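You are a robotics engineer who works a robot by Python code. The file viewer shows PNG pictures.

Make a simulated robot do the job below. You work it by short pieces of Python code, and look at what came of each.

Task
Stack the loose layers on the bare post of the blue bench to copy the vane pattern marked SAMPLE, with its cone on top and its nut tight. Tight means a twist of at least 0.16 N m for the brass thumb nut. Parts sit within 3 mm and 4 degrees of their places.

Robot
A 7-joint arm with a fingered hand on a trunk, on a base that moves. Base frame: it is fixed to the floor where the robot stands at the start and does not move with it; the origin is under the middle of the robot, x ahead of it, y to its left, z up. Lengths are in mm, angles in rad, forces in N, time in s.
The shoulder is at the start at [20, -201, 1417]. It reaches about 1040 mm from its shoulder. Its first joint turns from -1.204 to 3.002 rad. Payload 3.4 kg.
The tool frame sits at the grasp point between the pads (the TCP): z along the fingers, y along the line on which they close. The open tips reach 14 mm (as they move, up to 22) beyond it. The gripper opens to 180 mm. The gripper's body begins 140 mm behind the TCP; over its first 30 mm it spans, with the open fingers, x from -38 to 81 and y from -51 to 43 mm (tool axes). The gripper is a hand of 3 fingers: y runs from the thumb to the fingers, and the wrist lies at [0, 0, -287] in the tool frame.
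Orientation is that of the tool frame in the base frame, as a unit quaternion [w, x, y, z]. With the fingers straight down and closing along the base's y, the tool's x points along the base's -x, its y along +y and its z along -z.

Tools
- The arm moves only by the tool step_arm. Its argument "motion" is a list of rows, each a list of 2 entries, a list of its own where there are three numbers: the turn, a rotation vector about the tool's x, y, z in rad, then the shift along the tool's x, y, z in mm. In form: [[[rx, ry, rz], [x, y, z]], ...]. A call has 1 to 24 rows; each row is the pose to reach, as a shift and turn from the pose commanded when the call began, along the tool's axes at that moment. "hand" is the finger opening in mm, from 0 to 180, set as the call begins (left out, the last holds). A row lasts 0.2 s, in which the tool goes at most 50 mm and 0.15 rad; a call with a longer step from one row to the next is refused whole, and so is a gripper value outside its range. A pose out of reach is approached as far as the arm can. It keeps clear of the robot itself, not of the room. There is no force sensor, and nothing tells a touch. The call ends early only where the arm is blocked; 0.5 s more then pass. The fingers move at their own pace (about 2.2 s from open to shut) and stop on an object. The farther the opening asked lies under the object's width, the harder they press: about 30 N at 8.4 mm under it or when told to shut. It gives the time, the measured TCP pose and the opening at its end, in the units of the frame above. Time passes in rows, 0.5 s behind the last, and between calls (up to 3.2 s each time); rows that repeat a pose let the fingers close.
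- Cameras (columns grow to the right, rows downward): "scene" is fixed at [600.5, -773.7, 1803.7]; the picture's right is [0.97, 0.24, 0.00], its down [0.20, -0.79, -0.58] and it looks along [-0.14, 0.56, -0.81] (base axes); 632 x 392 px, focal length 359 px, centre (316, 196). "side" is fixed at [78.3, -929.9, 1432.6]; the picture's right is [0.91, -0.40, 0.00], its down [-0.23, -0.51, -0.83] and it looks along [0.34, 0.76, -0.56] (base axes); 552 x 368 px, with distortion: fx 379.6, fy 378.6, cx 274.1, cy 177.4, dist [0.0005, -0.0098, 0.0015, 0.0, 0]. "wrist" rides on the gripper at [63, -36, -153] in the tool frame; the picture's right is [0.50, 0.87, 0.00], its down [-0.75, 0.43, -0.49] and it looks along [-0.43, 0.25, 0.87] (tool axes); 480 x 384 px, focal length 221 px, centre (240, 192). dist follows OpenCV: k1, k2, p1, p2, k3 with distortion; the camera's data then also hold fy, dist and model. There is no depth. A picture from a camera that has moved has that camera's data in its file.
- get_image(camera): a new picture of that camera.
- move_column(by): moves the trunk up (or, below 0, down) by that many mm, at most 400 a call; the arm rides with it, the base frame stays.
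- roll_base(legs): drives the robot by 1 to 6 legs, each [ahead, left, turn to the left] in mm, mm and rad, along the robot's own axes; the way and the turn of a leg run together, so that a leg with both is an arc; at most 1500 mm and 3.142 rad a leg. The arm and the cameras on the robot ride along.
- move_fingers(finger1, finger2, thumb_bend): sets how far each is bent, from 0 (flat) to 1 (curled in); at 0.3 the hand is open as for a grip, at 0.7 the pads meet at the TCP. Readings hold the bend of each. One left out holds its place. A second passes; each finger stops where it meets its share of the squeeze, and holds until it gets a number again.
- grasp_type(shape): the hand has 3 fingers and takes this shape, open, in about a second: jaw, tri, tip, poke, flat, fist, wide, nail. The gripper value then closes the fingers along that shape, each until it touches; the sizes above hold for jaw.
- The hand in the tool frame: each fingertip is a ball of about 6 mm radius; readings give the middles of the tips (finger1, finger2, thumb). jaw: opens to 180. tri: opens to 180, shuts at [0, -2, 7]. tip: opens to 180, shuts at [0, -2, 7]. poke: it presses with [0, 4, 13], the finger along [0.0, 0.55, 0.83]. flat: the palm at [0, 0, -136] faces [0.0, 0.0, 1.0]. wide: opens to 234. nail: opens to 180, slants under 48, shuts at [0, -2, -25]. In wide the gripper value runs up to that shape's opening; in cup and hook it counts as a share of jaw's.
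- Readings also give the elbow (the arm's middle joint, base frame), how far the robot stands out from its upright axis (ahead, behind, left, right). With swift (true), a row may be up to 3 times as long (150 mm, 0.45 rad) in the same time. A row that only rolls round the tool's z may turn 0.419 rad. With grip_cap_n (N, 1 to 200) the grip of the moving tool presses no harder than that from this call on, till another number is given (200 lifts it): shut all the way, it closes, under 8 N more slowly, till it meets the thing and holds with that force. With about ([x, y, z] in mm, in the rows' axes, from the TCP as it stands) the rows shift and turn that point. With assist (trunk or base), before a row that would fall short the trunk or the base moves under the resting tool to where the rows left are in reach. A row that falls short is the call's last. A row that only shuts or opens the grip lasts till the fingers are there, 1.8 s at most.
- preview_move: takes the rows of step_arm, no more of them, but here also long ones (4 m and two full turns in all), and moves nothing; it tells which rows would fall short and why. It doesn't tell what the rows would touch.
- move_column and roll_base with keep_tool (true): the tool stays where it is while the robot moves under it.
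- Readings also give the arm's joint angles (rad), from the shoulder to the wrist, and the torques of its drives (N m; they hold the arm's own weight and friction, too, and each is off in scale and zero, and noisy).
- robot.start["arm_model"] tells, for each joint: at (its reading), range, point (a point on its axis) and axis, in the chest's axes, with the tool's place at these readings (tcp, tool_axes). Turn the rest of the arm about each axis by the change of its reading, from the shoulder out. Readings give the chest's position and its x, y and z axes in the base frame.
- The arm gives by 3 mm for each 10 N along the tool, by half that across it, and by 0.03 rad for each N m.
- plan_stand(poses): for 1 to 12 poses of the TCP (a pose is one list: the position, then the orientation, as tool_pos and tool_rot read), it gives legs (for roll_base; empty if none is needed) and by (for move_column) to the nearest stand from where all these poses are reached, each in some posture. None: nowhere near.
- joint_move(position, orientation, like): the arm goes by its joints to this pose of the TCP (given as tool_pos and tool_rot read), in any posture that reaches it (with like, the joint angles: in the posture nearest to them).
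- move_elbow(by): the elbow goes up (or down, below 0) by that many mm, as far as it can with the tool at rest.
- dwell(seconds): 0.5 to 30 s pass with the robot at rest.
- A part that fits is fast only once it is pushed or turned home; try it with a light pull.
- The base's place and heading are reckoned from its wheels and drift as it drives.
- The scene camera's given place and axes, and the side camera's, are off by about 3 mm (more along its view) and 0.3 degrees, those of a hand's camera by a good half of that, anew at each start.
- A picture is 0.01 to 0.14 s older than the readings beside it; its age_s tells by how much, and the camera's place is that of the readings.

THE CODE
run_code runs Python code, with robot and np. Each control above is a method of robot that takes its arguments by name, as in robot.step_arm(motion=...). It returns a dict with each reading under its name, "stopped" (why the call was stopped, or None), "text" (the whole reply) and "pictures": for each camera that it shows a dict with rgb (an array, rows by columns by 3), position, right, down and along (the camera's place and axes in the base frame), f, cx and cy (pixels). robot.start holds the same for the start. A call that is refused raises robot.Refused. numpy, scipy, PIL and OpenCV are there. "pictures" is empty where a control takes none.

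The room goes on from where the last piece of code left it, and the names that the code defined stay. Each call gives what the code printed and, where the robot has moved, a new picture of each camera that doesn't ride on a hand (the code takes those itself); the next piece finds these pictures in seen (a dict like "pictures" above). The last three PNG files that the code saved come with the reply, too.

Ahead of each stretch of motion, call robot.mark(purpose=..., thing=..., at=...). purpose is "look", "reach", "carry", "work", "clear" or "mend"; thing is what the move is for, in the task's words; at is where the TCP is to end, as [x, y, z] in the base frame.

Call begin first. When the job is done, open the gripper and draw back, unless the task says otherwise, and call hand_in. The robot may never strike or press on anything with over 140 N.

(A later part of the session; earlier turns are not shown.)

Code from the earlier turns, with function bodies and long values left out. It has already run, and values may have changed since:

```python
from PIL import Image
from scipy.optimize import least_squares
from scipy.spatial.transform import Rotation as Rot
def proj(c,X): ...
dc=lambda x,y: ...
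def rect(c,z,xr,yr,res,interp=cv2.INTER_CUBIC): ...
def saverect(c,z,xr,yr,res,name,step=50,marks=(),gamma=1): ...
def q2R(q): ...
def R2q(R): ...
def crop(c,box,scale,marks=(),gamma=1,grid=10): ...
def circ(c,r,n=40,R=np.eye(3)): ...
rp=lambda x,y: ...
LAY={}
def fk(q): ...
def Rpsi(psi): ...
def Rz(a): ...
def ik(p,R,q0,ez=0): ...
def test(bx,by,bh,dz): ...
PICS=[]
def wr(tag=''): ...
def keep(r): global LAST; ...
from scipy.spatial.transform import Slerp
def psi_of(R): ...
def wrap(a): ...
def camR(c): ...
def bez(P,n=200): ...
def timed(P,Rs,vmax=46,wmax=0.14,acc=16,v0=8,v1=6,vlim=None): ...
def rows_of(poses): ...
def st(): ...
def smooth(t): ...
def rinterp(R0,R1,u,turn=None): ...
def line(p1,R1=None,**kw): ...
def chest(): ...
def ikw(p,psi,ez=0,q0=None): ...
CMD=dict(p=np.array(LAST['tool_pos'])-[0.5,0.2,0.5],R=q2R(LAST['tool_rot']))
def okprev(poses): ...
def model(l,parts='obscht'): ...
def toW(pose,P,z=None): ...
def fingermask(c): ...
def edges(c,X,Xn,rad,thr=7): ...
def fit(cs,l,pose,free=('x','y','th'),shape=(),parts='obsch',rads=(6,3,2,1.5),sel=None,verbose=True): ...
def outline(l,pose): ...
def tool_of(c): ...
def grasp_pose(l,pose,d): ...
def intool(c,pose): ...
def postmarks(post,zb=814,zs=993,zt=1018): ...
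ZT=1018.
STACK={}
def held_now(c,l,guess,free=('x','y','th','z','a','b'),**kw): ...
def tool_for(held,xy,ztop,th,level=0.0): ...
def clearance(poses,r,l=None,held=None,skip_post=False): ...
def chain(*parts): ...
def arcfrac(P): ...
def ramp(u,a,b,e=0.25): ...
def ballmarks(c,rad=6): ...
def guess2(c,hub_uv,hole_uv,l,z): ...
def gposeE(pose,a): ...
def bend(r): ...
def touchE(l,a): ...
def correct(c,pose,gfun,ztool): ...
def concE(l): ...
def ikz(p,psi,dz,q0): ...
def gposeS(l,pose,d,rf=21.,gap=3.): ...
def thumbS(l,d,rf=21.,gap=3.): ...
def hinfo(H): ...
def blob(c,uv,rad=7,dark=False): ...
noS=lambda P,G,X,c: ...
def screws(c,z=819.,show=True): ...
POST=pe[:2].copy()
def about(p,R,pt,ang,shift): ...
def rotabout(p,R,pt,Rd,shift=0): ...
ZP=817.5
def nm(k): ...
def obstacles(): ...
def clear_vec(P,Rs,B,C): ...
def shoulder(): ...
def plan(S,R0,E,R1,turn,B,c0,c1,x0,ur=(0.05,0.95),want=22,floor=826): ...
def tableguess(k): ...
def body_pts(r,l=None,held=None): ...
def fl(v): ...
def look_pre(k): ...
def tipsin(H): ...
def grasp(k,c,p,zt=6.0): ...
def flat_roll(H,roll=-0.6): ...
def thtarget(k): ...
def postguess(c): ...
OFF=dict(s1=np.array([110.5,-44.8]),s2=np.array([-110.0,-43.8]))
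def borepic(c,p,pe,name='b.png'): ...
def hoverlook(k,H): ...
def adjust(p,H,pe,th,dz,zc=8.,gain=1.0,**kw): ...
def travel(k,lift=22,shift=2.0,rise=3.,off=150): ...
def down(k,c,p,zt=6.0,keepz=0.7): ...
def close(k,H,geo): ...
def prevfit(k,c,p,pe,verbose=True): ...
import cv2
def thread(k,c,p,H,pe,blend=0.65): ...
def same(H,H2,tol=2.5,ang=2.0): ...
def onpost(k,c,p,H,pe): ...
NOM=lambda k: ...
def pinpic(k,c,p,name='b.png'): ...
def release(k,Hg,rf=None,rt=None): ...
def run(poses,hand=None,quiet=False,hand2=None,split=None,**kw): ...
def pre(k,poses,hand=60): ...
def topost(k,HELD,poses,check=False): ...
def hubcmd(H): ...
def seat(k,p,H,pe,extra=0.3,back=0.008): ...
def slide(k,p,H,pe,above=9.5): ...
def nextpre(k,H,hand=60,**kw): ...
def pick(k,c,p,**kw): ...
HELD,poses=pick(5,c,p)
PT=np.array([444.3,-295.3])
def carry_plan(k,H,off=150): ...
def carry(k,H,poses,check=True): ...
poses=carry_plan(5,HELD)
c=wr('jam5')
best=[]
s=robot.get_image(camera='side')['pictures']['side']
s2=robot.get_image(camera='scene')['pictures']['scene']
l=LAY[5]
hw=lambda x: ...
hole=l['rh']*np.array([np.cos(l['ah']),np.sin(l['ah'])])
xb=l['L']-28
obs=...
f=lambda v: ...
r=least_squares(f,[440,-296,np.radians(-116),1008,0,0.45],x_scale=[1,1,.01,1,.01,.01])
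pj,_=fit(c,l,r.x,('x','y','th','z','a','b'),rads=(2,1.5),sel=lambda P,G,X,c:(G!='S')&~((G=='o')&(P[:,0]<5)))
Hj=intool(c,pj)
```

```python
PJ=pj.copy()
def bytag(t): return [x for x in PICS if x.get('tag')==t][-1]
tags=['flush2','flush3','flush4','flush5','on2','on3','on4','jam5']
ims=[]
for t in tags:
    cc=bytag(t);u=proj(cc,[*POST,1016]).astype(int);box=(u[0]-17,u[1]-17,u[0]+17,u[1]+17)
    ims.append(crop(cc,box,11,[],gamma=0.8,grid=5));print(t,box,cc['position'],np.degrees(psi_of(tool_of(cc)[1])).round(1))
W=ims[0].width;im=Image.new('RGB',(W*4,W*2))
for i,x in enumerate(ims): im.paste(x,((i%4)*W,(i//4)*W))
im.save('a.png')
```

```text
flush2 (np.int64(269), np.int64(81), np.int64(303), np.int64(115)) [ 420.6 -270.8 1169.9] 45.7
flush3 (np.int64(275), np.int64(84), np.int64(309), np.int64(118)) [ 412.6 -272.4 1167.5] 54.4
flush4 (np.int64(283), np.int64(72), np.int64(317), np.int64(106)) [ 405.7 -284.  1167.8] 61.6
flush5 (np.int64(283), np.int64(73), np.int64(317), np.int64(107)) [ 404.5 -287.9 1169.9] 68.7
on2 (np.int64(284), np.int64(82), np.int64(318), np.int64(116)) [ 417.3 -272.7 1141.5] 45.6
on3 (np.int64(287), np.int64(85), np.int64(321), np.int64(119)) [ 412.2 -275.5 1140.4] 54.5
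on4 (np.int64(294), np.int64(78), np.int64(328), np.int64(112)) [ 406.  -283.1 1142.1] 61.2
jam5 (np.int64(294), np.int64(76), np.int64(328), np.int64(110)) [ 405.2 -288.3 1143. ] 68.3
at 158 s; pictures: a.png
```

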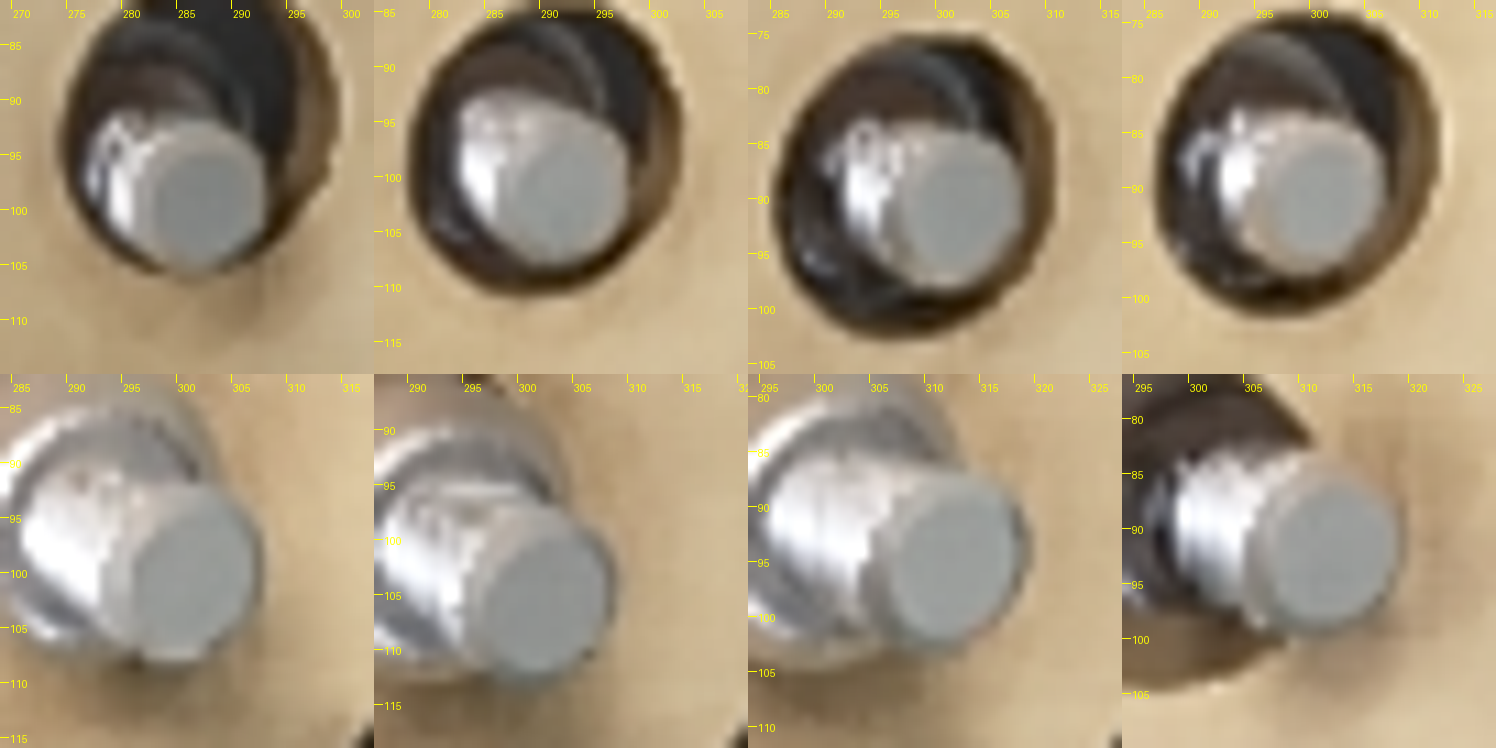

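```python
from scipy.ndimage import map_coordinates
from scipy.optimize import minimize
def studtop(c,guess,z=None,r=3.0,span=3.0):
    z=ZT if z is None else z
    g=np.arange(-span-6,span+6.01,0.2);X,Y=np.meshgrid(g,g)
    U=proj(c,np.c_[X.ravel()+guess[0],Y.ravel()+guess[1],np.full(X.size,z)])-0.5
    I=np.stack([map_coordinates(c['rgb'][...,j].astype(float),[U[:,1],U[:,0]],order=1) for j in range(3)],-1).reshape(*X.shape,3)
    n=int(r/0.2)+1;k=np.hypot(*np.meshgrid(np.arange(-n,n+1)*0.2,np.arange(-n,n+1)*0.2))
    K=(k<r-0.7).astype(float);K/=K.sum()
    m=np.stack([cv2.filter2D(I[...,j],-1,K) for j in range(3)],-1);v=sum(cv2.filter2D(I[...,j]**2,-1,K)-m[...,j]**2 for j in range(3))
    cost=np.sqrt(np.maximum(v,0))+0.5*np.abs(m[...,0]-m[...,2])+1e3*(np.hypot(X,Y)>span)+1e3*(m.mean(-1)<75)
    i=np.unravel_index(cost.argmin(),cost.shape);ref=m[i]
    D=I-ref;d=np.sqrt((D.mean(-1)/14)**2+((D[...,0]-D[...,2])/9)**2);Wt=1/(1+d**4)
    cx,cy=X[i],Y[i]
    for _ in range(15):
        w=Wt*(np.hypot(X-cx,Y-cy)<r+0.6);cx,cy=(w*X).sum()/w.sum(),(w*Y).sum()/w.sum()
    return np.array([guess[0]+cx,guess[1]+cy]),np.sqrt(w.sum()*0.04/np.pi),ref
HH={'2':np.array([65.9,-1.8,6.5]),'3':np.array([64.5,1.2,5.2]),'4':np.array([71.3,2.8,5.8]),'5':np.array([72,3.1,6.6])}
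ims=[]
for t in tags:
    cc=bytag(t);k=int(t[-1]);e,rr,ref=studtop(cc,POST)
    sc=screws(cc,show=False)
    line_='%s stud %s r %.2f ref %s stud-s1 %s'%(t,e,rr,ref.round(),e-sc['s1']-OFF['s1'])
    if t!='jam5':
        yaw={2:2,3:4.3,4:4.5,5:4.1}[k]
        pp,Hh,_=held_now(cc,LAY[k],(HH[t[-1]],Rz(np.pi+np.radians(yaw))@np.diag([1,-1,-1.])),sel=noS,verbose=False)
        d=e-pp[:2];line_+=' hub->stud %s tool %s z %.1f'%(d,(tool_of(cc)[1].T@np.r_[d,0])[:2],pp[3])
    print(line_)
    u=proj(cc,[*POST,1016]).astype(int);box=(u[0]-17,u[1]-17,u[0]+17,u[1]+17)
    ims.append(crop(cc,box,8,[circ([*e,ZT],3.0)],gamma=0.8,grid=0))
W=ims[0].width;im=Image.new('RGB',(W*4,W*2))
for i,x in enumerate(ims): im.paste(x,((i%4)*W,(i//4)*W))
im.save('a.png')
```

```text
flush2 stud [ 444.88 -296.36] r 2.81 ref [112. 114. 111.] stud-s1 [ 0.81 -0.74] hub->stud [-1.7  -2.85] tool [-3.23  0.78] z 1009.4
flush3 stud [ 443.37 -295.47] r 2.86 ref [132. 134. 131.] stud-s1 [-0.75 -0.22] hub->stud [-1.02 -1.04] tool [-1.44 -0.23] z 1008.8
flush4 stud [ 445.26 -296.41] r 2.90 ref [130. 132. 129.] stud-s1 [-0.53 -0.29] hub->stud [ 0.16 -0.13] tool [-0.04  0.21] z 1008.7
flush5 stud [ 444.42 -295.37] r 2.63 ref [142. 143. 139.] stud-s1 [-0.59 -0.17] hub->stud [-0.13 -0.96] tool [-0.94  0.23] z 1010.0
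on2 stud [ 444.01 -295.94] r 2.95 ref [135. 137. 134.] stud-s1 [-0.19 -0.33] hub->stud [ 0.48 -0.21] tool [0.19 0.49] z 981.9
on3 stud [ 442.96 -296.59] r 2.92 ref [126. 129. 126.] stud-s1 [-1.06 -0.42] hub->stud [-0.43 -0.04] tool [-0.28 -0.32] z 982.3
on4 stud [ 444.17 -295.34] r 2.91 ref [138. 142. 139.] stud-s1 [ 0.04 -0.59] hub->stud [-0.4  -0.24] tool [-0.4  -0.23] z 983.1
jam5 stud [ 444.18 -294.75] r 2.70 ref [137. 139. 137.] stud-s1 [-0.57 -0.47]
at 158 s; pictures: a.png
```

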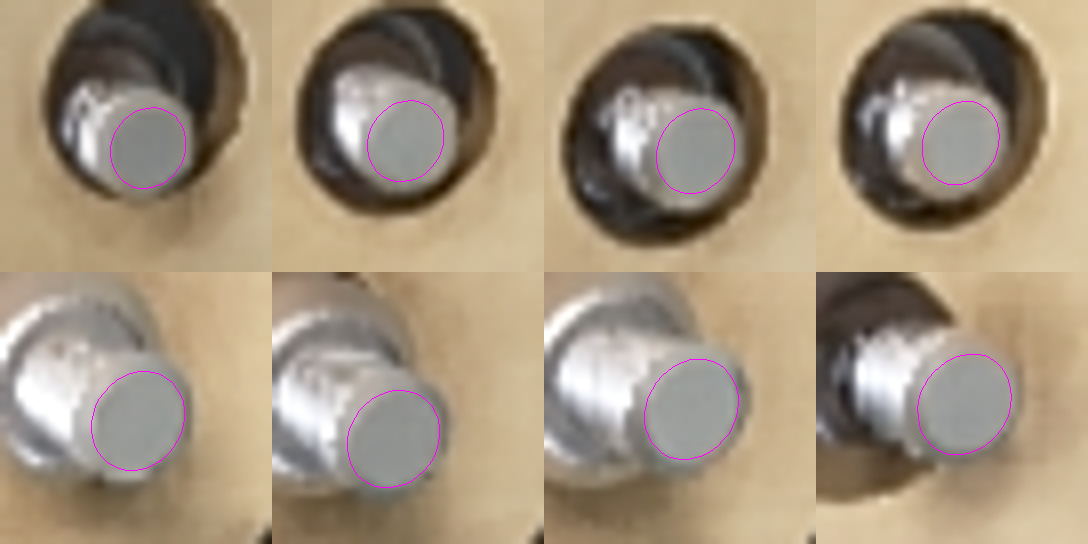

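```python
def Rlayer(p): return Rz(p[2])@Rot.from_rotvec([p[4],p[5],0]).as_matrix()
def RL0(l): return Rz(np.pi+np.arctan(l['k']))@np.diag([1,-1,-1.])
def tiltpose(l,p,hub_t):
    R=Rlayer(p)@RL0(l).T;return np.array([p[0],p[1],p[3]])-R@np.array(hub_t),R
g,gR=tiltpose(LAY[5],PJ,[72,17.8-6-2.5-12.06,5.0]);print(g,gR[:,2])
print(robot.preview_move(motion=rows_of([(g-gR[:,2]*14,gR),(g,gR)]))['text'])
robot.mark(purpose='mend',thing=nm(5),at=fl(g))
run([(CMD['p']+[0,0,2.5],CMD['R']),(CMD['p']+[0,0,6],CMD['R'])])
selJ=lambda P,G,X,c:(G!='S')&~((G=='o')&(P[:,0]<5))
c=wr('jam5b');pj,_=fit(c,LAY[5],PJ,('x','y','th','z','a','b'),rads=(4,2,1.5),sel=selJ);Hj=intool(c,pj);print(hinfo(Hj),tipsin(Hj))
if np.abs(pj-PJ)[[2,4,5]].max()<0.05 and tipsin(Hj)[2][2]>9.5:
    keep(robot.move_fingers(thumb_bend=bend(40)));st()
    c=wr('jam5c');pj,_=fit(c,LAY[5],pj,('x','y','th','z','a','b'),rads=(4,2,1.5),sel=selJ);Hj=intool(c,pj);print(hinfo(Hj),tipsin(Hj))
crop(c,(130,10,390,290),4,outline(LAY[5],pj)).save('a.png')
```

```text
[ 413.7  -357.26  981.41] [ 0.31  0.35 -0.88]
every row is in reach
fingertips at the last pose, as now bent (base frame): [[443.0, -336.0, 991.0], [420.0, -387.0, 962.0], [400.0, -345.0, 970.0]]
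t 159.0 pos [ 417.3 -362.4  994.2] err [ 1.67  0.13 -1.68] psi 68.24 roterr(deg) [ 0.   -0.   -0.17] w 34.2
   tips [[31.2, 18.2, 6.6], [-30.6, 17.3, 8.3], [0.0, -18.2, 9.3]] q [1.018, 2.175, -1.578, 2.325, 1.466, -1.019, 0.888] tq [-2.08, 11.26, 8.01, -0.39, -0.68, -0.08, -0.07]
fit xy [ 438.76 -295.69] th -119.78 z 1009.08 tilt [ 5.66 27.38] n 105 inl 0.92 bias -0.26 {} {'h': -0.15, 'c': -0.0, 'b': 0.11, 'o': 0.18, 's': -0.03}
hub [ 69.42  -3.9  -14.04] yaw 6.64 pitch(hub low+) -26.39 roll -5.34 [[40.9, 26.0, -4.8], [96.3, 35.0, 21.2], [73.4, -4.9, 12.4]]
t 160.2 pos [ 417.1 -362.5  994.3] err [ 1.47  0.03 -1.58] psi 68.24 roterr(deg) [-0.16  0.03 -0.17] w 53.1
   tips [[31.2, 18.2, 6.6], [-30.6, 17.3, 8.3], [0.2, -42.1, 8.1]] q [1.018, 2.175, -1.578, 2.325, 1.466, -1.019, 0.888] tq [-2.67, 10.83, 7.78, -0.51, -0.73, 0.0, -0.04]
fit xy [ 438.7  -295.69] th -119.72 z 1009.55 tilt [ 5.5  27.51] n 105 inl 0.89 bias -0.31 {} {'h': -0.17, 'c': -0.03, 'b': 0.12, 'o': 0.09, 's': -0.03}
hub [ 69.57  -3.83 -14.43] yaw 6.60 pitch(hub low+) -26.51 roll -5.21 [[41.3, 25.9, -4.9], [96.6, 34.9, 21.3], [75.4, -28.5, 17.0]]
at 160 s; pictures: scene, side, a.png
```

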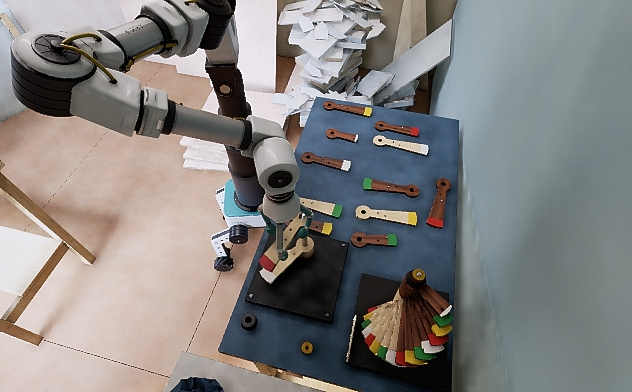

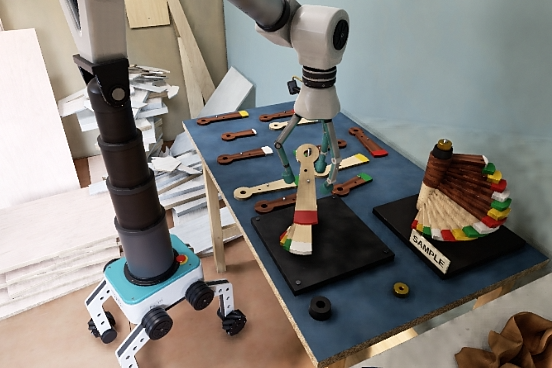

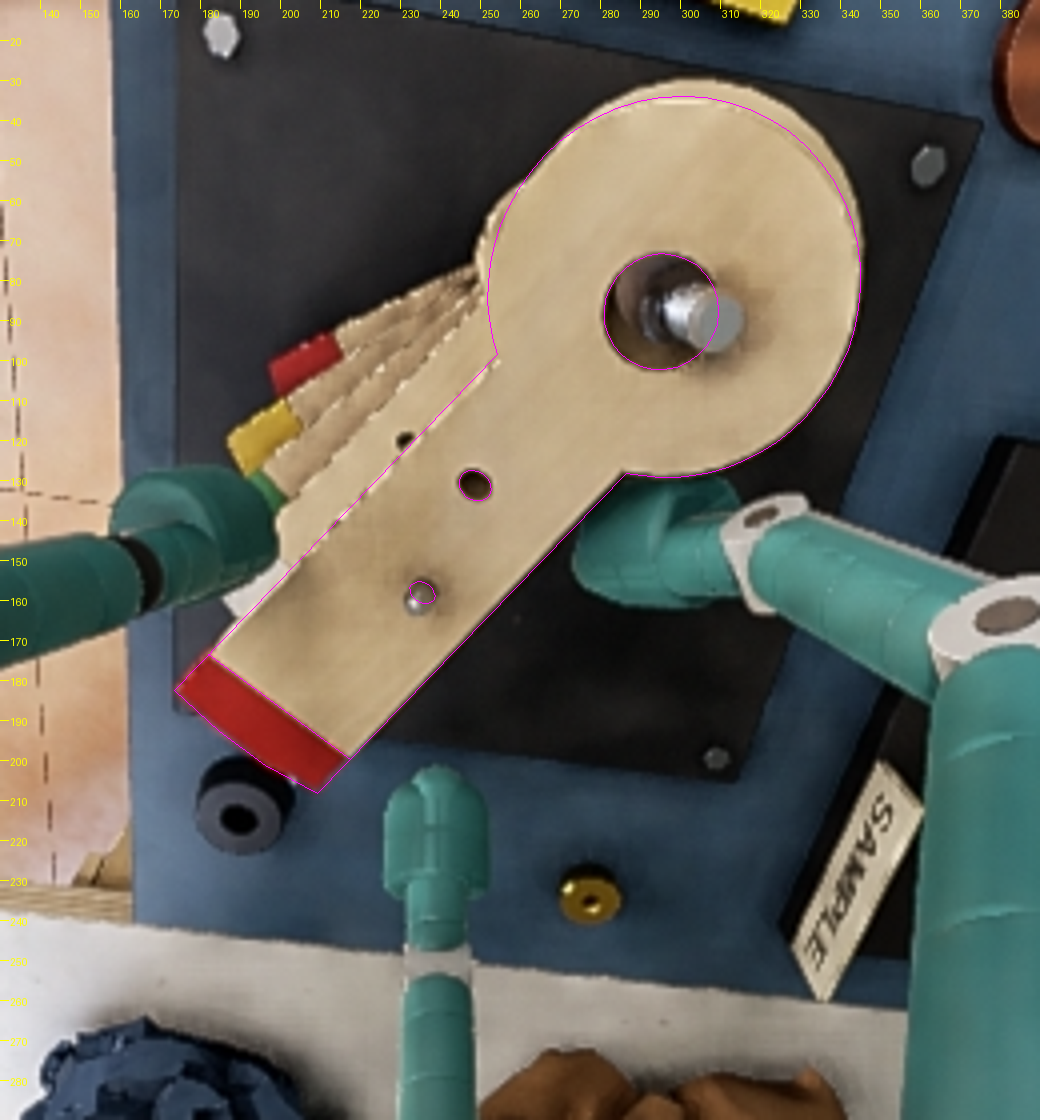

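```python
PJ=pj.copy()
def posepath(p1,R1,pt,n=40):
    """the tool point pt goes straight while the tool turns"""
    u=np.linspace(0,1,n);sl=Slerp([0,1],Rot.from_matrix([CMD['R'],R1]));Rs=sl(u).as_matrix()
    a=CMD['p']+CMD['R']@pt;b=p1+R1@pt
    return np.array([a+x*(b-a)-R@pt for x,R in zip(u,Rs)]),Rs
def rel_target(c,g,gR):
    """commanded pose that should bring the seen tool to g,gR"""
    t,R=tool_of(c);return g-(t-CMD['p']),gR@R.T@CMD['R']
g,gR=tiltpose(LAY[5],PJ,[72,17.8-6-4.5-12.06,11.0])
q,Q=rel_target(c,g,gR)
P,Rs=posepath(q,Q,np.array([31,18,7.]))
Rl=Rlayer(PJ);hub=np.array([PJ[0],PJ[1],PJ[3]]);e=tool_of(c)[0]-CMD['p']
for i in (0,10,20,30,39): print([np.round(Rl.T@(P[i]+e+Rs[i]@np.array(f)-hub),1).tolist() for f in LAST['fingertips']])
run(timed(P,Rs,vmax=8,wmax=0.075,acc=2.5,v0=3,v1=2));print(LAST['elbow'])
c=wr('jam5d');pj,_=fit(c,LAY[5],PJ,('x','y','th','z','a','b'),rads=(6,4,2,1.5),sel=noS);Hj=intool(c,pj);print(hinfo(Hj),tipsin(Hj))
crop(c,(130,10,390,290),4,outline(LAY[5],pj)).save('a.png')
```

```text
[[41.2, 25.9, -4.8], [96.6, 34.9, 21.2], [75.4, -28.5, 17.0]]
[[40.6, 25.9, -2.4], [98.9, 33.4, 16.9], [76.3, -29.5, 13.6]]
[[40.0, 25.9, -0.1], [100.3, 32.0, 12.1], [76.4, -30.4, 9.9]]
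[[39.4, 25.9, 2.3], [100.8, 30.8, 7.2], [75.8, -31.2, 6.2]]
[[38.9, 26.0, 4.4], [100.5, 30.0, 2.6], [74.5, -31.7, 2.9]]
t 162.4 pos [ 412.9 -360.9  986.8] err [-0.29  0.55 -1.09] psi 66.87 roterr(deg) [-0.12 -0.23 -0.07] w 53.1
   tips [[31.2, 18.2, 6.6], [-30.6, 17.3, 8.3], [0.2, -42.1, 8.1]] q [1.295, 2.37, -1.806, 2.162, 1.957, -0.78, 0.276] tq [-6.91, 6.45, 8.4, -0.58, -0.37, 0.24, -0.04]
[9.9, -402.4, 1432.6]
fit xy [ 438.68 -295.38] th -119.69 z 1008.16 tilt [ 5.52 27.75] n 146 inl 0.88 bias -0.23 {} {'h': -0.05, 'c': 0.02, 'b': 0.09, 'o': 0.03, 's': -0.05}
hub [71.45 -2.93 13.41] yaw 4.66 pitch(hub low+) -0.10 roll 0.15 [[38.4, 24.3, 6.9], [100.1, 28.4, 5.4], [74.2, -33.3, 5.4]]
at 162 s; pictures: scene, side, a.png
```

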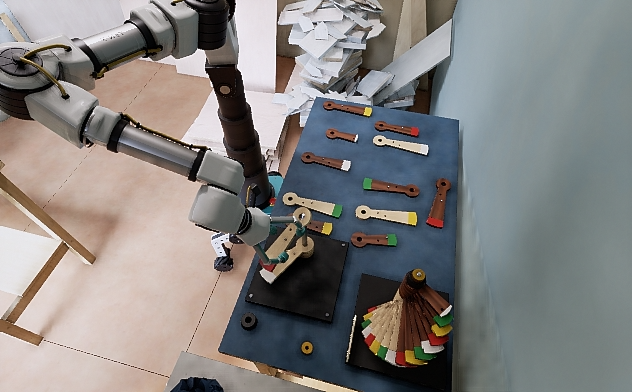

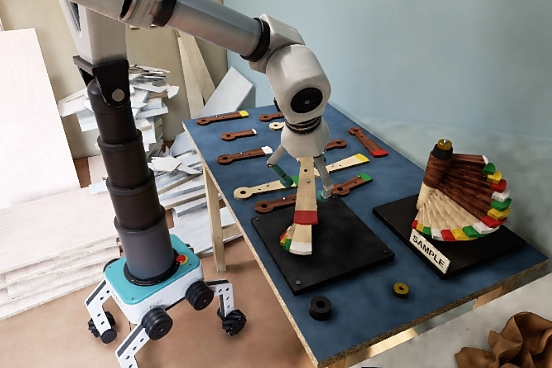

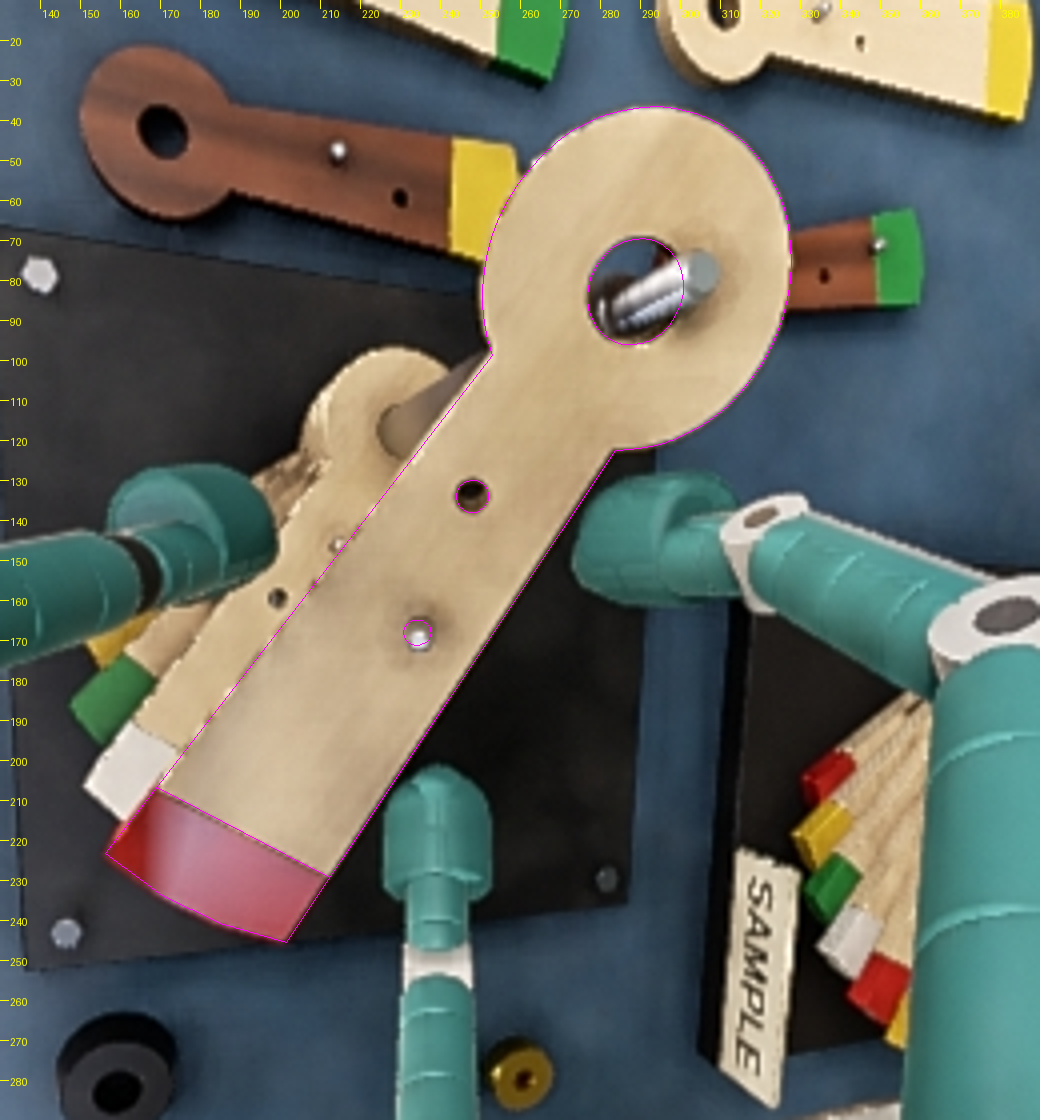

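```python
PJ=pj.copy()
g,gR=tiltpose(LAY[5],PJ,[72,-1.4,4.6]);q,Q=rel_target(c,g,gR)
S=CMD['p'];P=bez([S,S+gR[:,2]*((q-S)@gR[:,2]),q],30);Rs=Slerp([0,1],Rot.from_matrix([CMD['R'],Q]))(np.linspace(0,1,30)).as_matrix()
run(timed(P,Rs,vmax=4,wmax=0.03,acc=2,v0=2.5,v1=1.5),quiet=True)
c=wr('jam5e');pj,_=fit(c,LAY[5],PJ,('x','y','th','z','a','b'),rads=(4,2,1.5),sel=noS);Hj=intool(c,pj);print(hinfo(Hj),tipsin(Hj))
assert 3.0<Hj[0][2]<6.3 and abs(Hj[0][1]+1.4)<2 and abs(Hj[1][2,0])<0.03
HELD=close(5,Hj,(17.8,35.2,1.0))
c=PICS[-1];p,HELD,_=held_now(c,LAY[5],HELD,sel=noS);print(hinfo(HELD))
```

```text
fit xy [ 438.3 -297.2] th -119.83 z 1007.94 tilt [ 5.85 27.6 ] n 138 inl 0.89 bias -0.24 {} {'h': -0.08, 'c': 0.0, 'b': 0.09, 'o': 0.03, 's': -0.1}
hub [71.97 -2.27  4.41] yaw 4.60 pitch(hub low+) -0.10 roll -0.24 [[39.0, 23.7, -2.2], [100.7, 27.7, -3.8], [74.7, -34.0, -3.4]]
t 164.6 pos [ 414.2 -357.2  978.9] err [ 0.02  0.72 -0.6 ] psi 67.02 roterr(deg) [-0.43 -0.32  0.21] w 38.0
   tips [[32.3, 21.0, 6.9], [-30.6, 22.6, 8.2], [-0.2, -20.8, 7.5]] q [1.293, 2.356, -1.829, 2.162, 1.941, -0.754, 0.284] tq [-6.77, 5.89, 8.73, -0.64, -0.51, 0.28, 0.06]
fit xy [ 443.54 -300.31] th -117.71 z 1008.99 tilt [ 5.88 28.01] n 177 inl 0.79 bias -0.32 {} {'h': -0.03, 'c': -0.02, 'b': -0.06, 's': -0.02, 'o': -0.06, 'S': 0.12}
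grip hub [71.55  4.33  3.66] yaw 2.84 pitch(hub low+) -0.73 roll 0.68 [[38.4, 18.6, -2.5], [101.2, 23.4, -3.0], [72.9, -21.5, -3.2]]
fit xy [ 443.59 -300.19] th -117.95 z 1008.70 tilt [ 6.18 27.89] n 129 inl 0.85 bias -0.11 {} {'h': 0.06, 'c': 0.0, 'b': 0.04, 'o': -0.01, 's': -0.08}
hub [71.52  4.28  3.97] yaw 2.98 pitch(hub low+) -0.59 roll 0.29
at 165 s; pictures: scene, side, a.png
```

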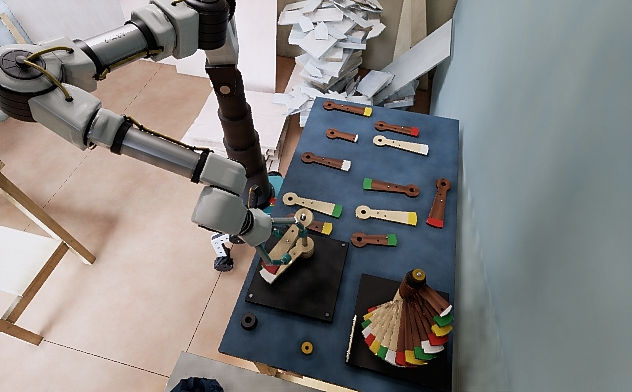

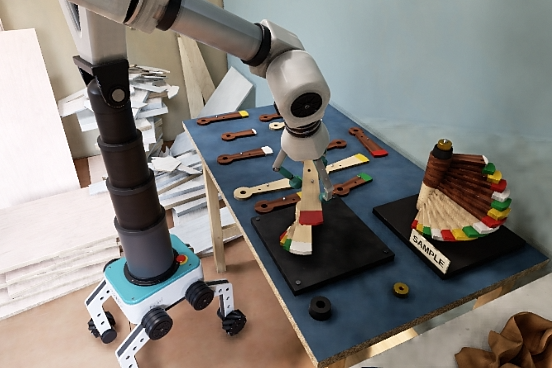

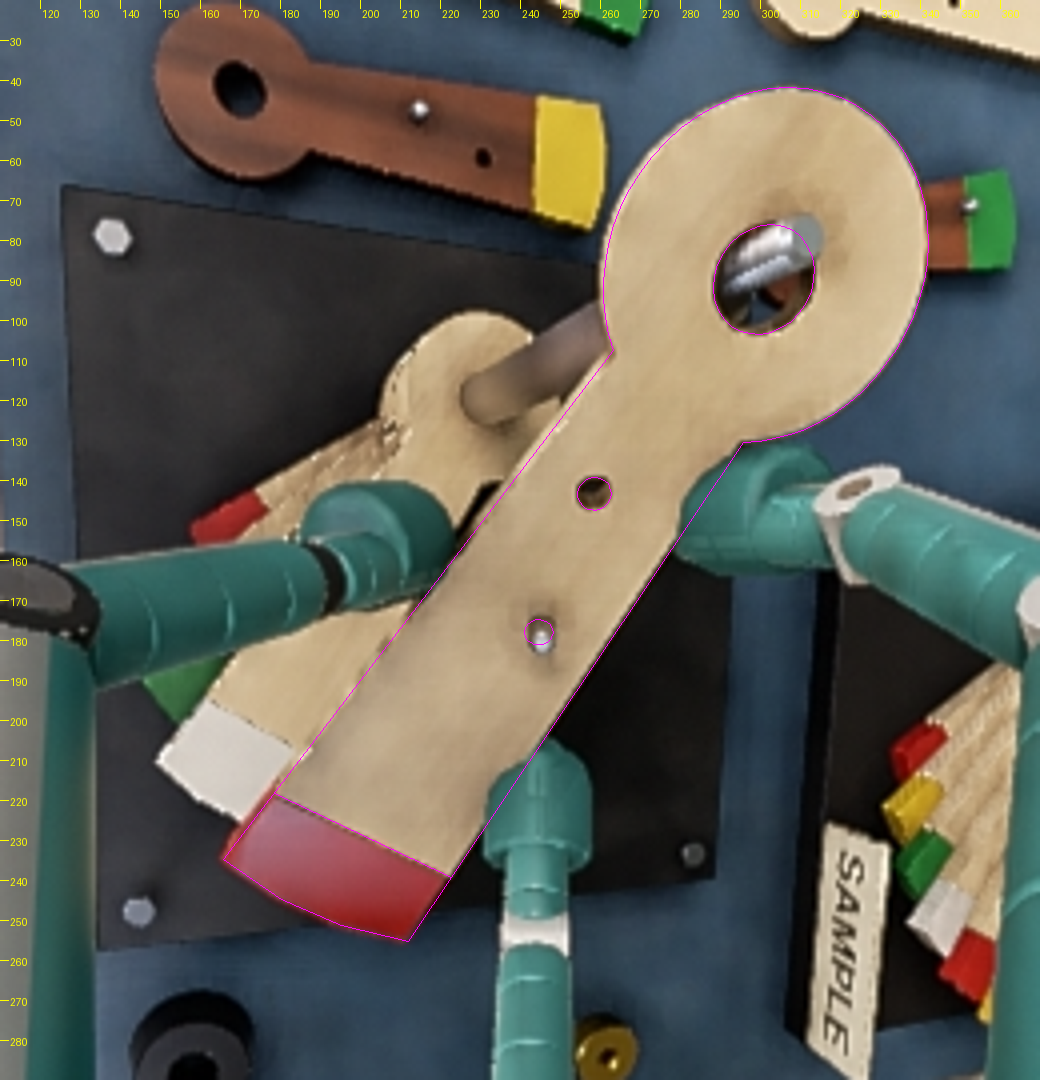

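```python
H=HELD;mid=H[0]-5*H[1][:,2]
hp,hR=tool_for(H,[444.0,-295.6],1010.5,thtarget(5),level=0.0)
a=CMD['p']+CMD['R']@mid;b=hp+hR@mid;print('mid cmd',a,'->',b)
u=np.linspace(0,1,50);Rs=Slerp([0,1],Rot.from_matrix([CMD['R'],hR]))(u).as_matrix()
P=np.array([a+min(1,x/0.45)*(b-a)-R@mid for x,R in zip(u,Rs)])
run(timed(P,Rs,vmax=5,wmax=0.05,acc=1.5,v0=1.5,v1=1.5));print(LAST['elbow'])
def aimlook(k,H,tag):
    c=wr(tag+str(k));p,H2,_=held_now(c,LAY[k],H,sel=noS)
    sc=screws(c,show=False);g=sc['s1']+OFF['s1']+[-0.5,-0.35] if 's1' in sc else POST
    pe,rr,ref=studtop(c,g,span=2.5)
    bot=np.array([p[0],p[1],p[3]])-10*Rlayer(p)[:,2]
    e=(tool_of(c)[0]-CMD['p'])[:2]+np.array([444.1,-295.8])-pe
    print(tag,hinfo(H2),'z %.1f'%p[3],'stud',pe,'r %.2f'%rr,'stud-s1',pe-g,'top->stud',pe-p[:2],'bot->stud',pe-bot[:2],'e',e,'hubcmd',hubcmd(H2)[:2])
    u=proj(c,[p[0],p[1],p[3]]).astype(int);box=(u[0]-20,u[1]-20,u[0]+24,u[1]+20)
    crop(c,box,12,[circ([*pe,ZT],3.0),outline(LAY[k],p)[1]],gamma=0.6,grid=0).save('b.png')
    return c,p,H2,pe
c,p,H,pe=aimlook(5,H,'reflush')
crop(c,(110,20,370,290),3.5,outline(LAY[5],p)).save('a.png')
```

```text
mid cmd [ 446.02 -298.19 1004.79] -> [ 444.   -295.54 1005.5 ]
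t 167.6 pos [ 413.9 -357.8 1012.9] err [ 1.52  2.1  -1.57] psi 67.41 roterr(deg) [-0.19 -0.13  0.17] w 38.0
   tips [[31.4, 23.3, 7.2], [-30.7, 23.9, 8.7], [-0.1, -20.6, 8.5]] q [0.977, 2.213, -1.504, 2.356, 1.511, -1.028, 0.899] tq [-3.24, 10.83, 7.96, -0.39, -0.74, -0.08, 0.02]
[96.6, -407.0, 1490.3]
fit xy [ 446.68 -294.52] th -116.28 z 1009.69 tilt [-0.96  0.35] n 130 inl 0.86 bias -0.32 {} {'h': -0.1, 'c': -0.0, 'b': 0.08, 'o': 0.03, 's': -0.12}
reflush hub [71.39  6.5   3.69] yaw 3.71 pitch(hub low+) -0.41 roll 1.22 z 1009.7 stud [ 444.79 -294.76] r 2.86 stud-s1 [-0.03  0.01] top->stud [-1.89 -0.24] bot->stud [-1.77 -0.37] e [0.18 0.92] hubcmd [ 446.   -296.58]
at 168 s; pictures: scene, side, b.png, a.png
```

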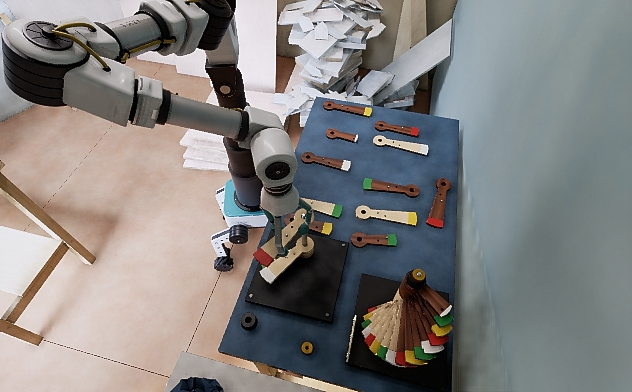

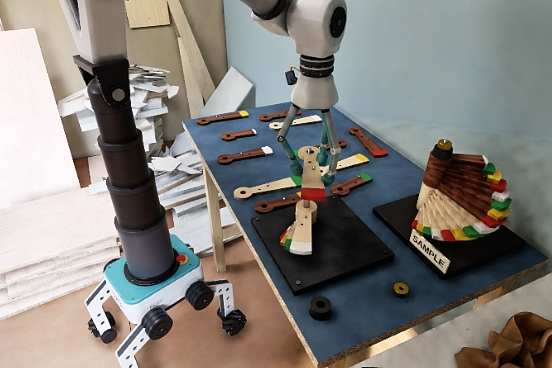

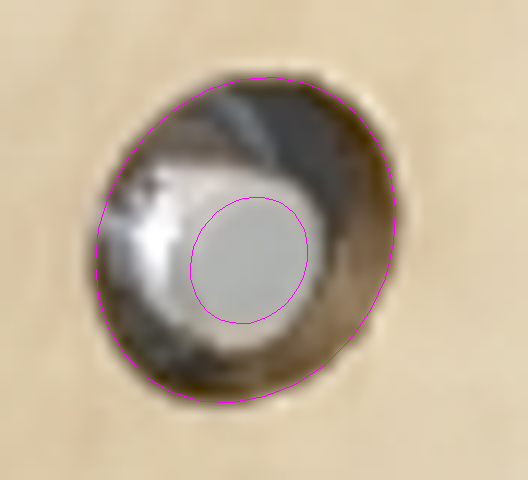

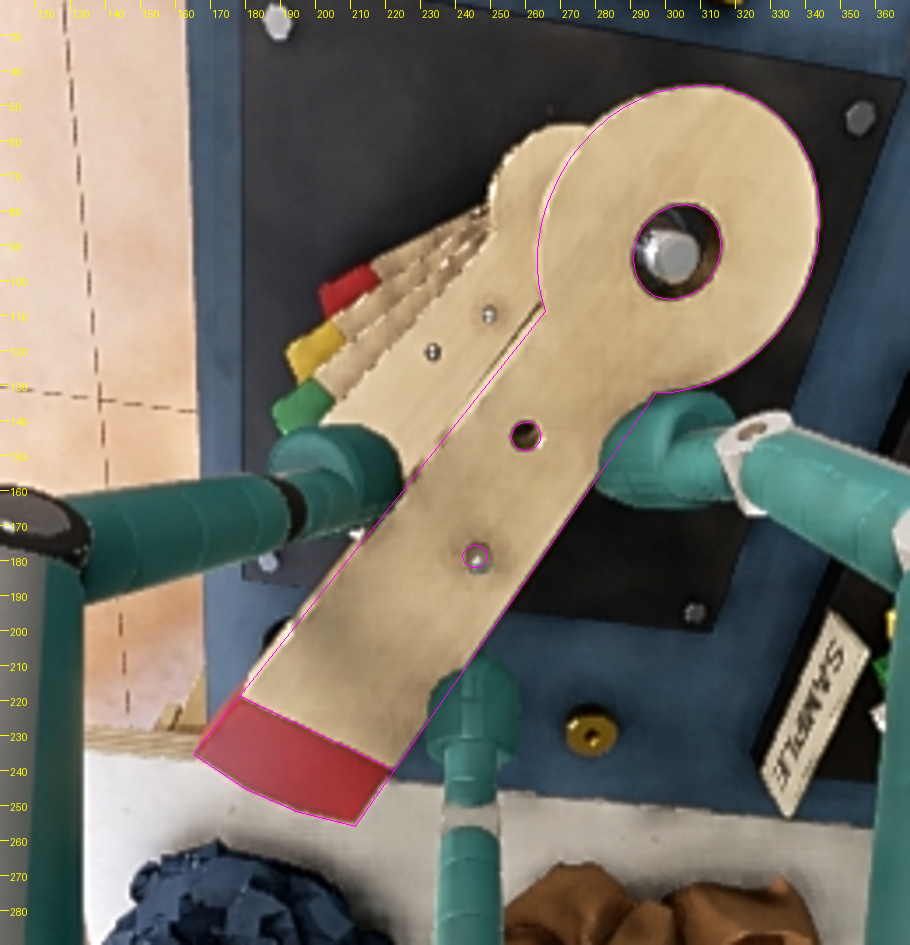

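```python
def enter(k,c,p,H,pe,zto=1002.5):
    bot=np.array([p[0],p[1],p[3]])-7*Rlayer(p)[:,2]
    d=pe-bot[:2]+[0,0.15];hubC=hubcmd(H);a=wrap(thtarget(k)-p[2]);dz=p[3]-zto
    z0=float(np.clip(p[3]-10-998.5,0.3,2.5))
    zs=[z0]+list(np.linspace(z0,dz,max(2,int(np.ceil((dz-z0)/2.6)))+1)[1:])
    poses=[about(CMD['p'],CMD['R'],hubC,a,np.r_[d,-z]) for z in zs];print('enter',d,np.degrees(a).round(2),np.round(zs,1))
    run(poses,quiet=True)
    return aimlook(k,H,'probe')
c,p,H2,pe=enter(5,c,p,H,pe)
print(same(H,H2,1.6,1.2))
crop(c,(110,20,370,290),3.5,outline(LAY[5],p)).save('a.png')
```

```text
enter [-1.8  -0.18] 0.54 [1.2 3.2 5.2 7.2]
fit xy [ 444.79 -296.09] th -115.86 z 1002.50 tilt [-1.1   0.37] n 130 inl 0.84 bias -0.40 {} {'h': -0.15, 'c': -0.01, 'b': 0.16, 'o': 0.05, 's': -0.12}
probe hub [71.4   6.52  3.66] yaw 3.69 pitch(hub low+) -0.41 roll 1.20 z 1002.5 stud [ 444.32 -295.67] r 2.83 stud-s1 [ 0.17 -0.23] top->stud [-0.47  0.42] bot->stud [-0.32  0.28] e [0.4  0.52] hubcmd [ 444.21 -296.77]
True
at 169 s; pictures: scene, side, b.png, a.png
```

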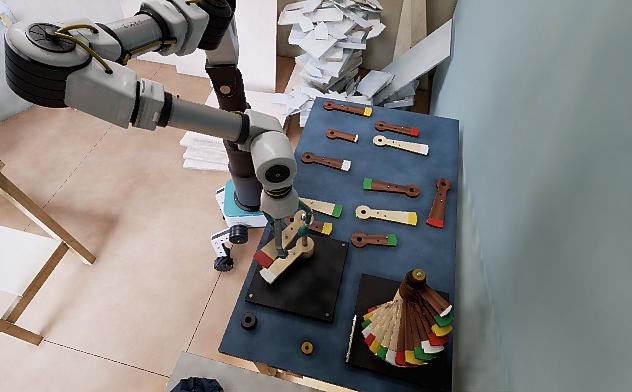

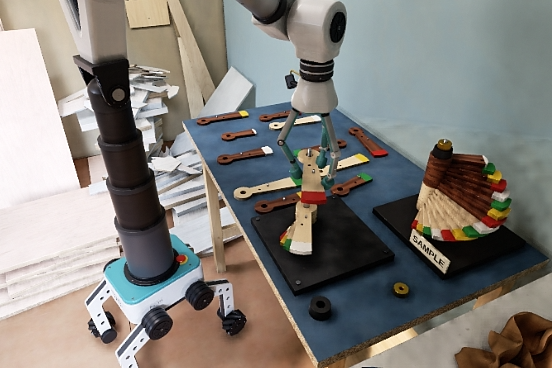

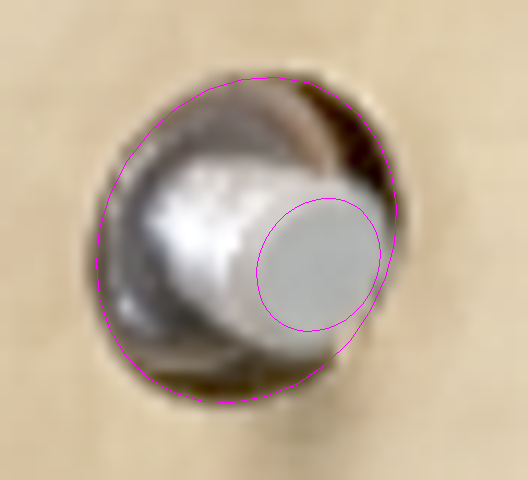

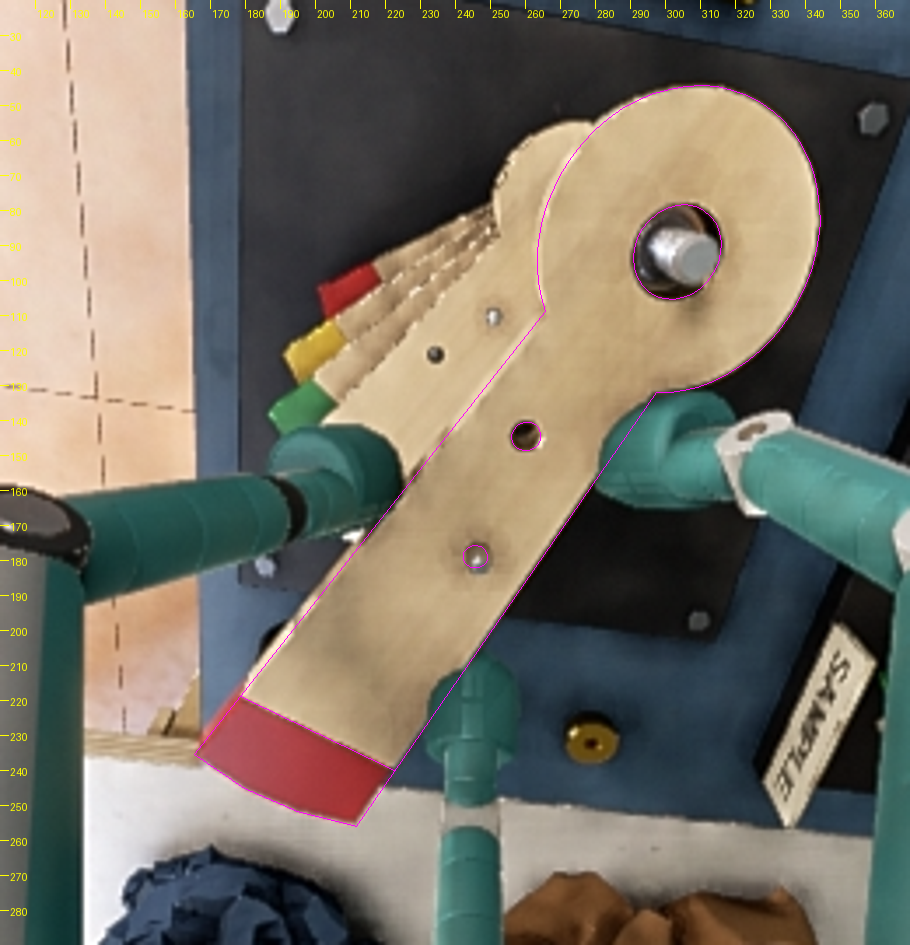

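```python
GRAD=np.array([-0.65,1.0])/140.
def slide(k,c,p,H,pe,above=9.5,seg=50.):
    zend=ZP+10*k+above
    bot=np.array([p[0],p[1],p[3]])-7*Rlayer(p)[:,2];sh=pe-bot[:2]+[0,0.3]
    z=p[3]-H[1][2,0]*H[0][0]
    n=max(1,int(np.ceil((z-zend)/seg)));stops=np.linspace(z,zend,n+1)[1:]
    for i,zs in enumerate(stops):
        z=p[3]-H[1][2,0]*H[0][0];dz=z-zs;hubC=hubcmd(H);P=[];Rs=[];zz=np.linspace(0,dz,60)
        for x in zz:
            u=min(1,x/3.)
            q,Q=about(CMD['p'],CMD['R'],hubC,min(1,x/min(dz,20))*wrap(thtarget(k)-p[2]),np.r_[u*sh+GRAD*x,-x]);P.append(q);Rs.append(Q)
        vl=np.where(z-zz>992,5.,18.)
        run(timed(P,Rs,vmax=18,wmax=0.04,acc=6,v0=4,v1=6 if i<n-1 else 4,vlim=vl),quiet=True)
        c=wr('slide%d_%d'%(k,i));p,H2,_=held_now(c,LAY[k],H,sel=noS,verbose=False)
        D=(H2[0]-H[0]);dp=np.degrees(H2[1][2,0]-H[1][2,0])
        print('slide z %.1f'%p[3],hinfo(H2),'D',D,'dpitch %.2f'%dp,'hubcmd',hubcmd(H2)[:2],'dth %.2f'%np.degrees(wrap(thtarget(k)-p[2])))
        H=H2;m=np.linalg.norm(D[:2])
        sh=(CMD['R']@np.r_[D[:2],0])[:2]/m*min(0.7,1.5*m) if m>0.2 else np.zeros(2)
        if abs(np.degrees(H[1][2,0]))>4.2 or m>2.5:
            crop(c,(110,20,370,290),3.5,outline(LAY[k],p)).save('a.png');raise RuntimeError('rubs')
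    crop(c,(110,20,370,290),3.5,outline(LAY[k],p)+outline(LAY[k-1],STACK[k-1])[:1]).save('a.png')
    return c,p,H,sh
c,p,H,sh=slide(5,c,p,H2,pe)
q4=prevfit(5,c,p,p[:2]);print(np.degrees(STACK[4][2]))
```

```text
slide z 961.9 hub [71.37  6.83  3.37] yaw 3.86 pitch(hub low+) -0.72 roll 0.72 D [-0.03  0.31 -0.29] dpitch 0.31 hubcmd [ 443.94 -295.99] dth 0.19
slide z 919.9 hub [71.35  6.86  3.63] yaw 3.92 pitch(hub low+) -0.52 roll 0.50 D [-0.02  0.03  0.25] dpitch -0.20 hubcmd [ 444.18 -295.93] dth 0.31
slide z 877.2 hub [71.16  7.29  3.35] yaw 4.01 pitch(hub low+) -0.65 roll 0.89 D [-0.19  0.43 -0.28] dpitch 0.14 hubcmd [ 444.31 -295.96] dth -0.07
fit xy [ 444.32 -294.41] th -123.46 z 857.50 tilt [0. 0.] n 20 inl 0.65 bias -1.38 {} {'c': 1.27, 'S': -0.01}
-122.90948725637044
at 174 s; pictures: scene, side, a.png
```

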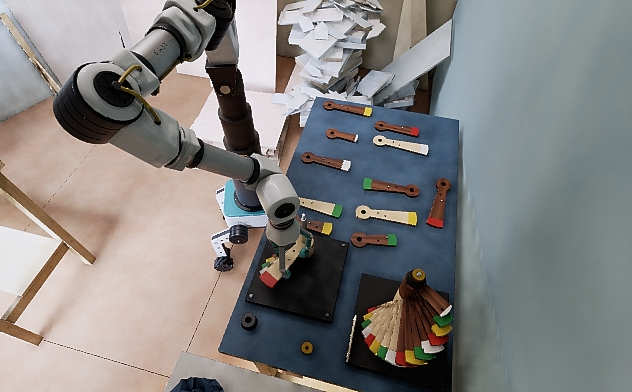

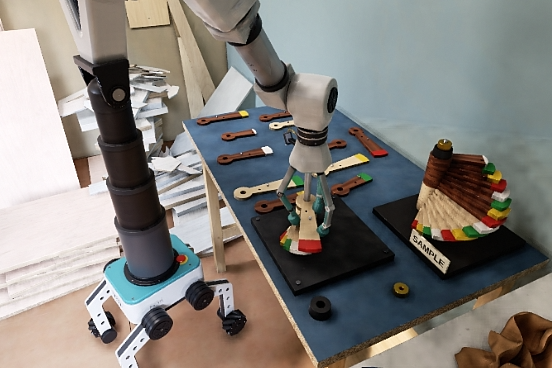

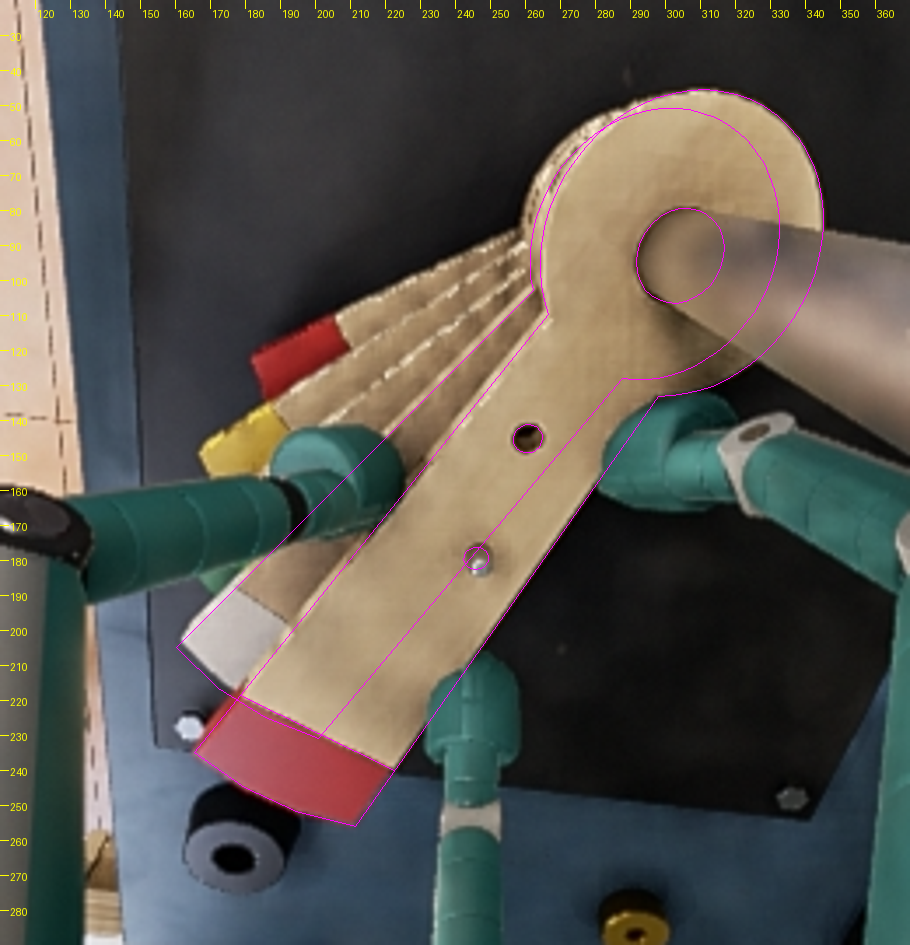

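```python
def seat(k,p,H,sh,back=0.008):
    th1=thtarget(k);th2=th1+np.clip(NOM(k)-th1,-back,back)
    ztop=p[3]-H[1][2,0]*H[0][0];zg=H[0][2]+H[1][2,0]*H[0][0]
    extra=min(0.3,zg-5.0)
    dz=ztop-(ZP+10*k-extra)
    hubC=hubcmd(H);z=np.linspace(0,dz,50);P=[];Rs=[]
    for x in z:
        u=min(1,x/2.0);v=np.clip((x-(dz-4))/4,0,1)
        q,Q=about(CMD['p'],CMD['R'],hubC,u*wrap(th1-p[2])+v*(th2-th1),np.r_[u*sh*0.6,-x]);P.append(q);Rs.append(Q)
    print('seat dz %.1f extra %.1f th %.2f -> %.2f -> %.2f'%(dz,extra,*np.degrees([p[2],th1,th2])))
    run(timed(P,Rs,vmax=3.5,wmax=0.04,acc=2,v0=2.5,v1=2))
    c=wr('seat%d'%k);p,H2,_=held_now(c,LAY[k],H,sel=noS);print('seat',hinfo(H2),tool_of(c)[0]-CMD['p'],'z-want %.2f'%(p[3]-ZP-10*k),'nom-th %.2f'%np.degrees(wrap(NOM(k)-p[2])),'hubcmd',hubcmd(H2)[:2])
    pinpic(k,c,p);crop(c,(110,20,370,290),3,outline(LAY[k],p)+outline(LAY[k-1],STACK[k-1])[:1]).save('a.png')
    return c,p,H2
c,p,H=seat(5,p,H,sh)
```

```text
seat dz 8.0 extra -0.8 th -115.67 -> -115.74 -> -115.28
t 175.2 pos [ 411.4 -359.7  873.3] err [-0.67  0.27  0.3 ] psi 68.65 roterr(deg) [-0.12 -0.22 -0.14] w 38.5
   tips [[30.7, 23.5, 7.0], [-31.6, 23.6, 7.8], [-0.5, -18.6, 7.7]] q [0.937, 1.969, -1.855, 2.196, 1.168, -0.735, 1.075] tq [-1.47, 12.87, 6.32, 0.22, -0.47, -0.02, -0.08]
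fit xy [ 444.28 -296.06] th -115.30 z 869.09 tilt [-0.39  0.6 ] n 109 inl 0.82 bias -0.39 {} {'h': -0.08, 'c': -0.01, 'b': 0.29, 'o': 0.05, 's': -0.1}
seat hub [71.2   7.39  3.23] yaw 3.98 pitch(hub low+) -0.69 roll 0.56 [-0.57  0.28 -0.59] z-want 1.59 nom-th 0.30 hubcmd [ 444.71 -296.27]
at 175 s; pictures: scene, side, b.png, a.png
```

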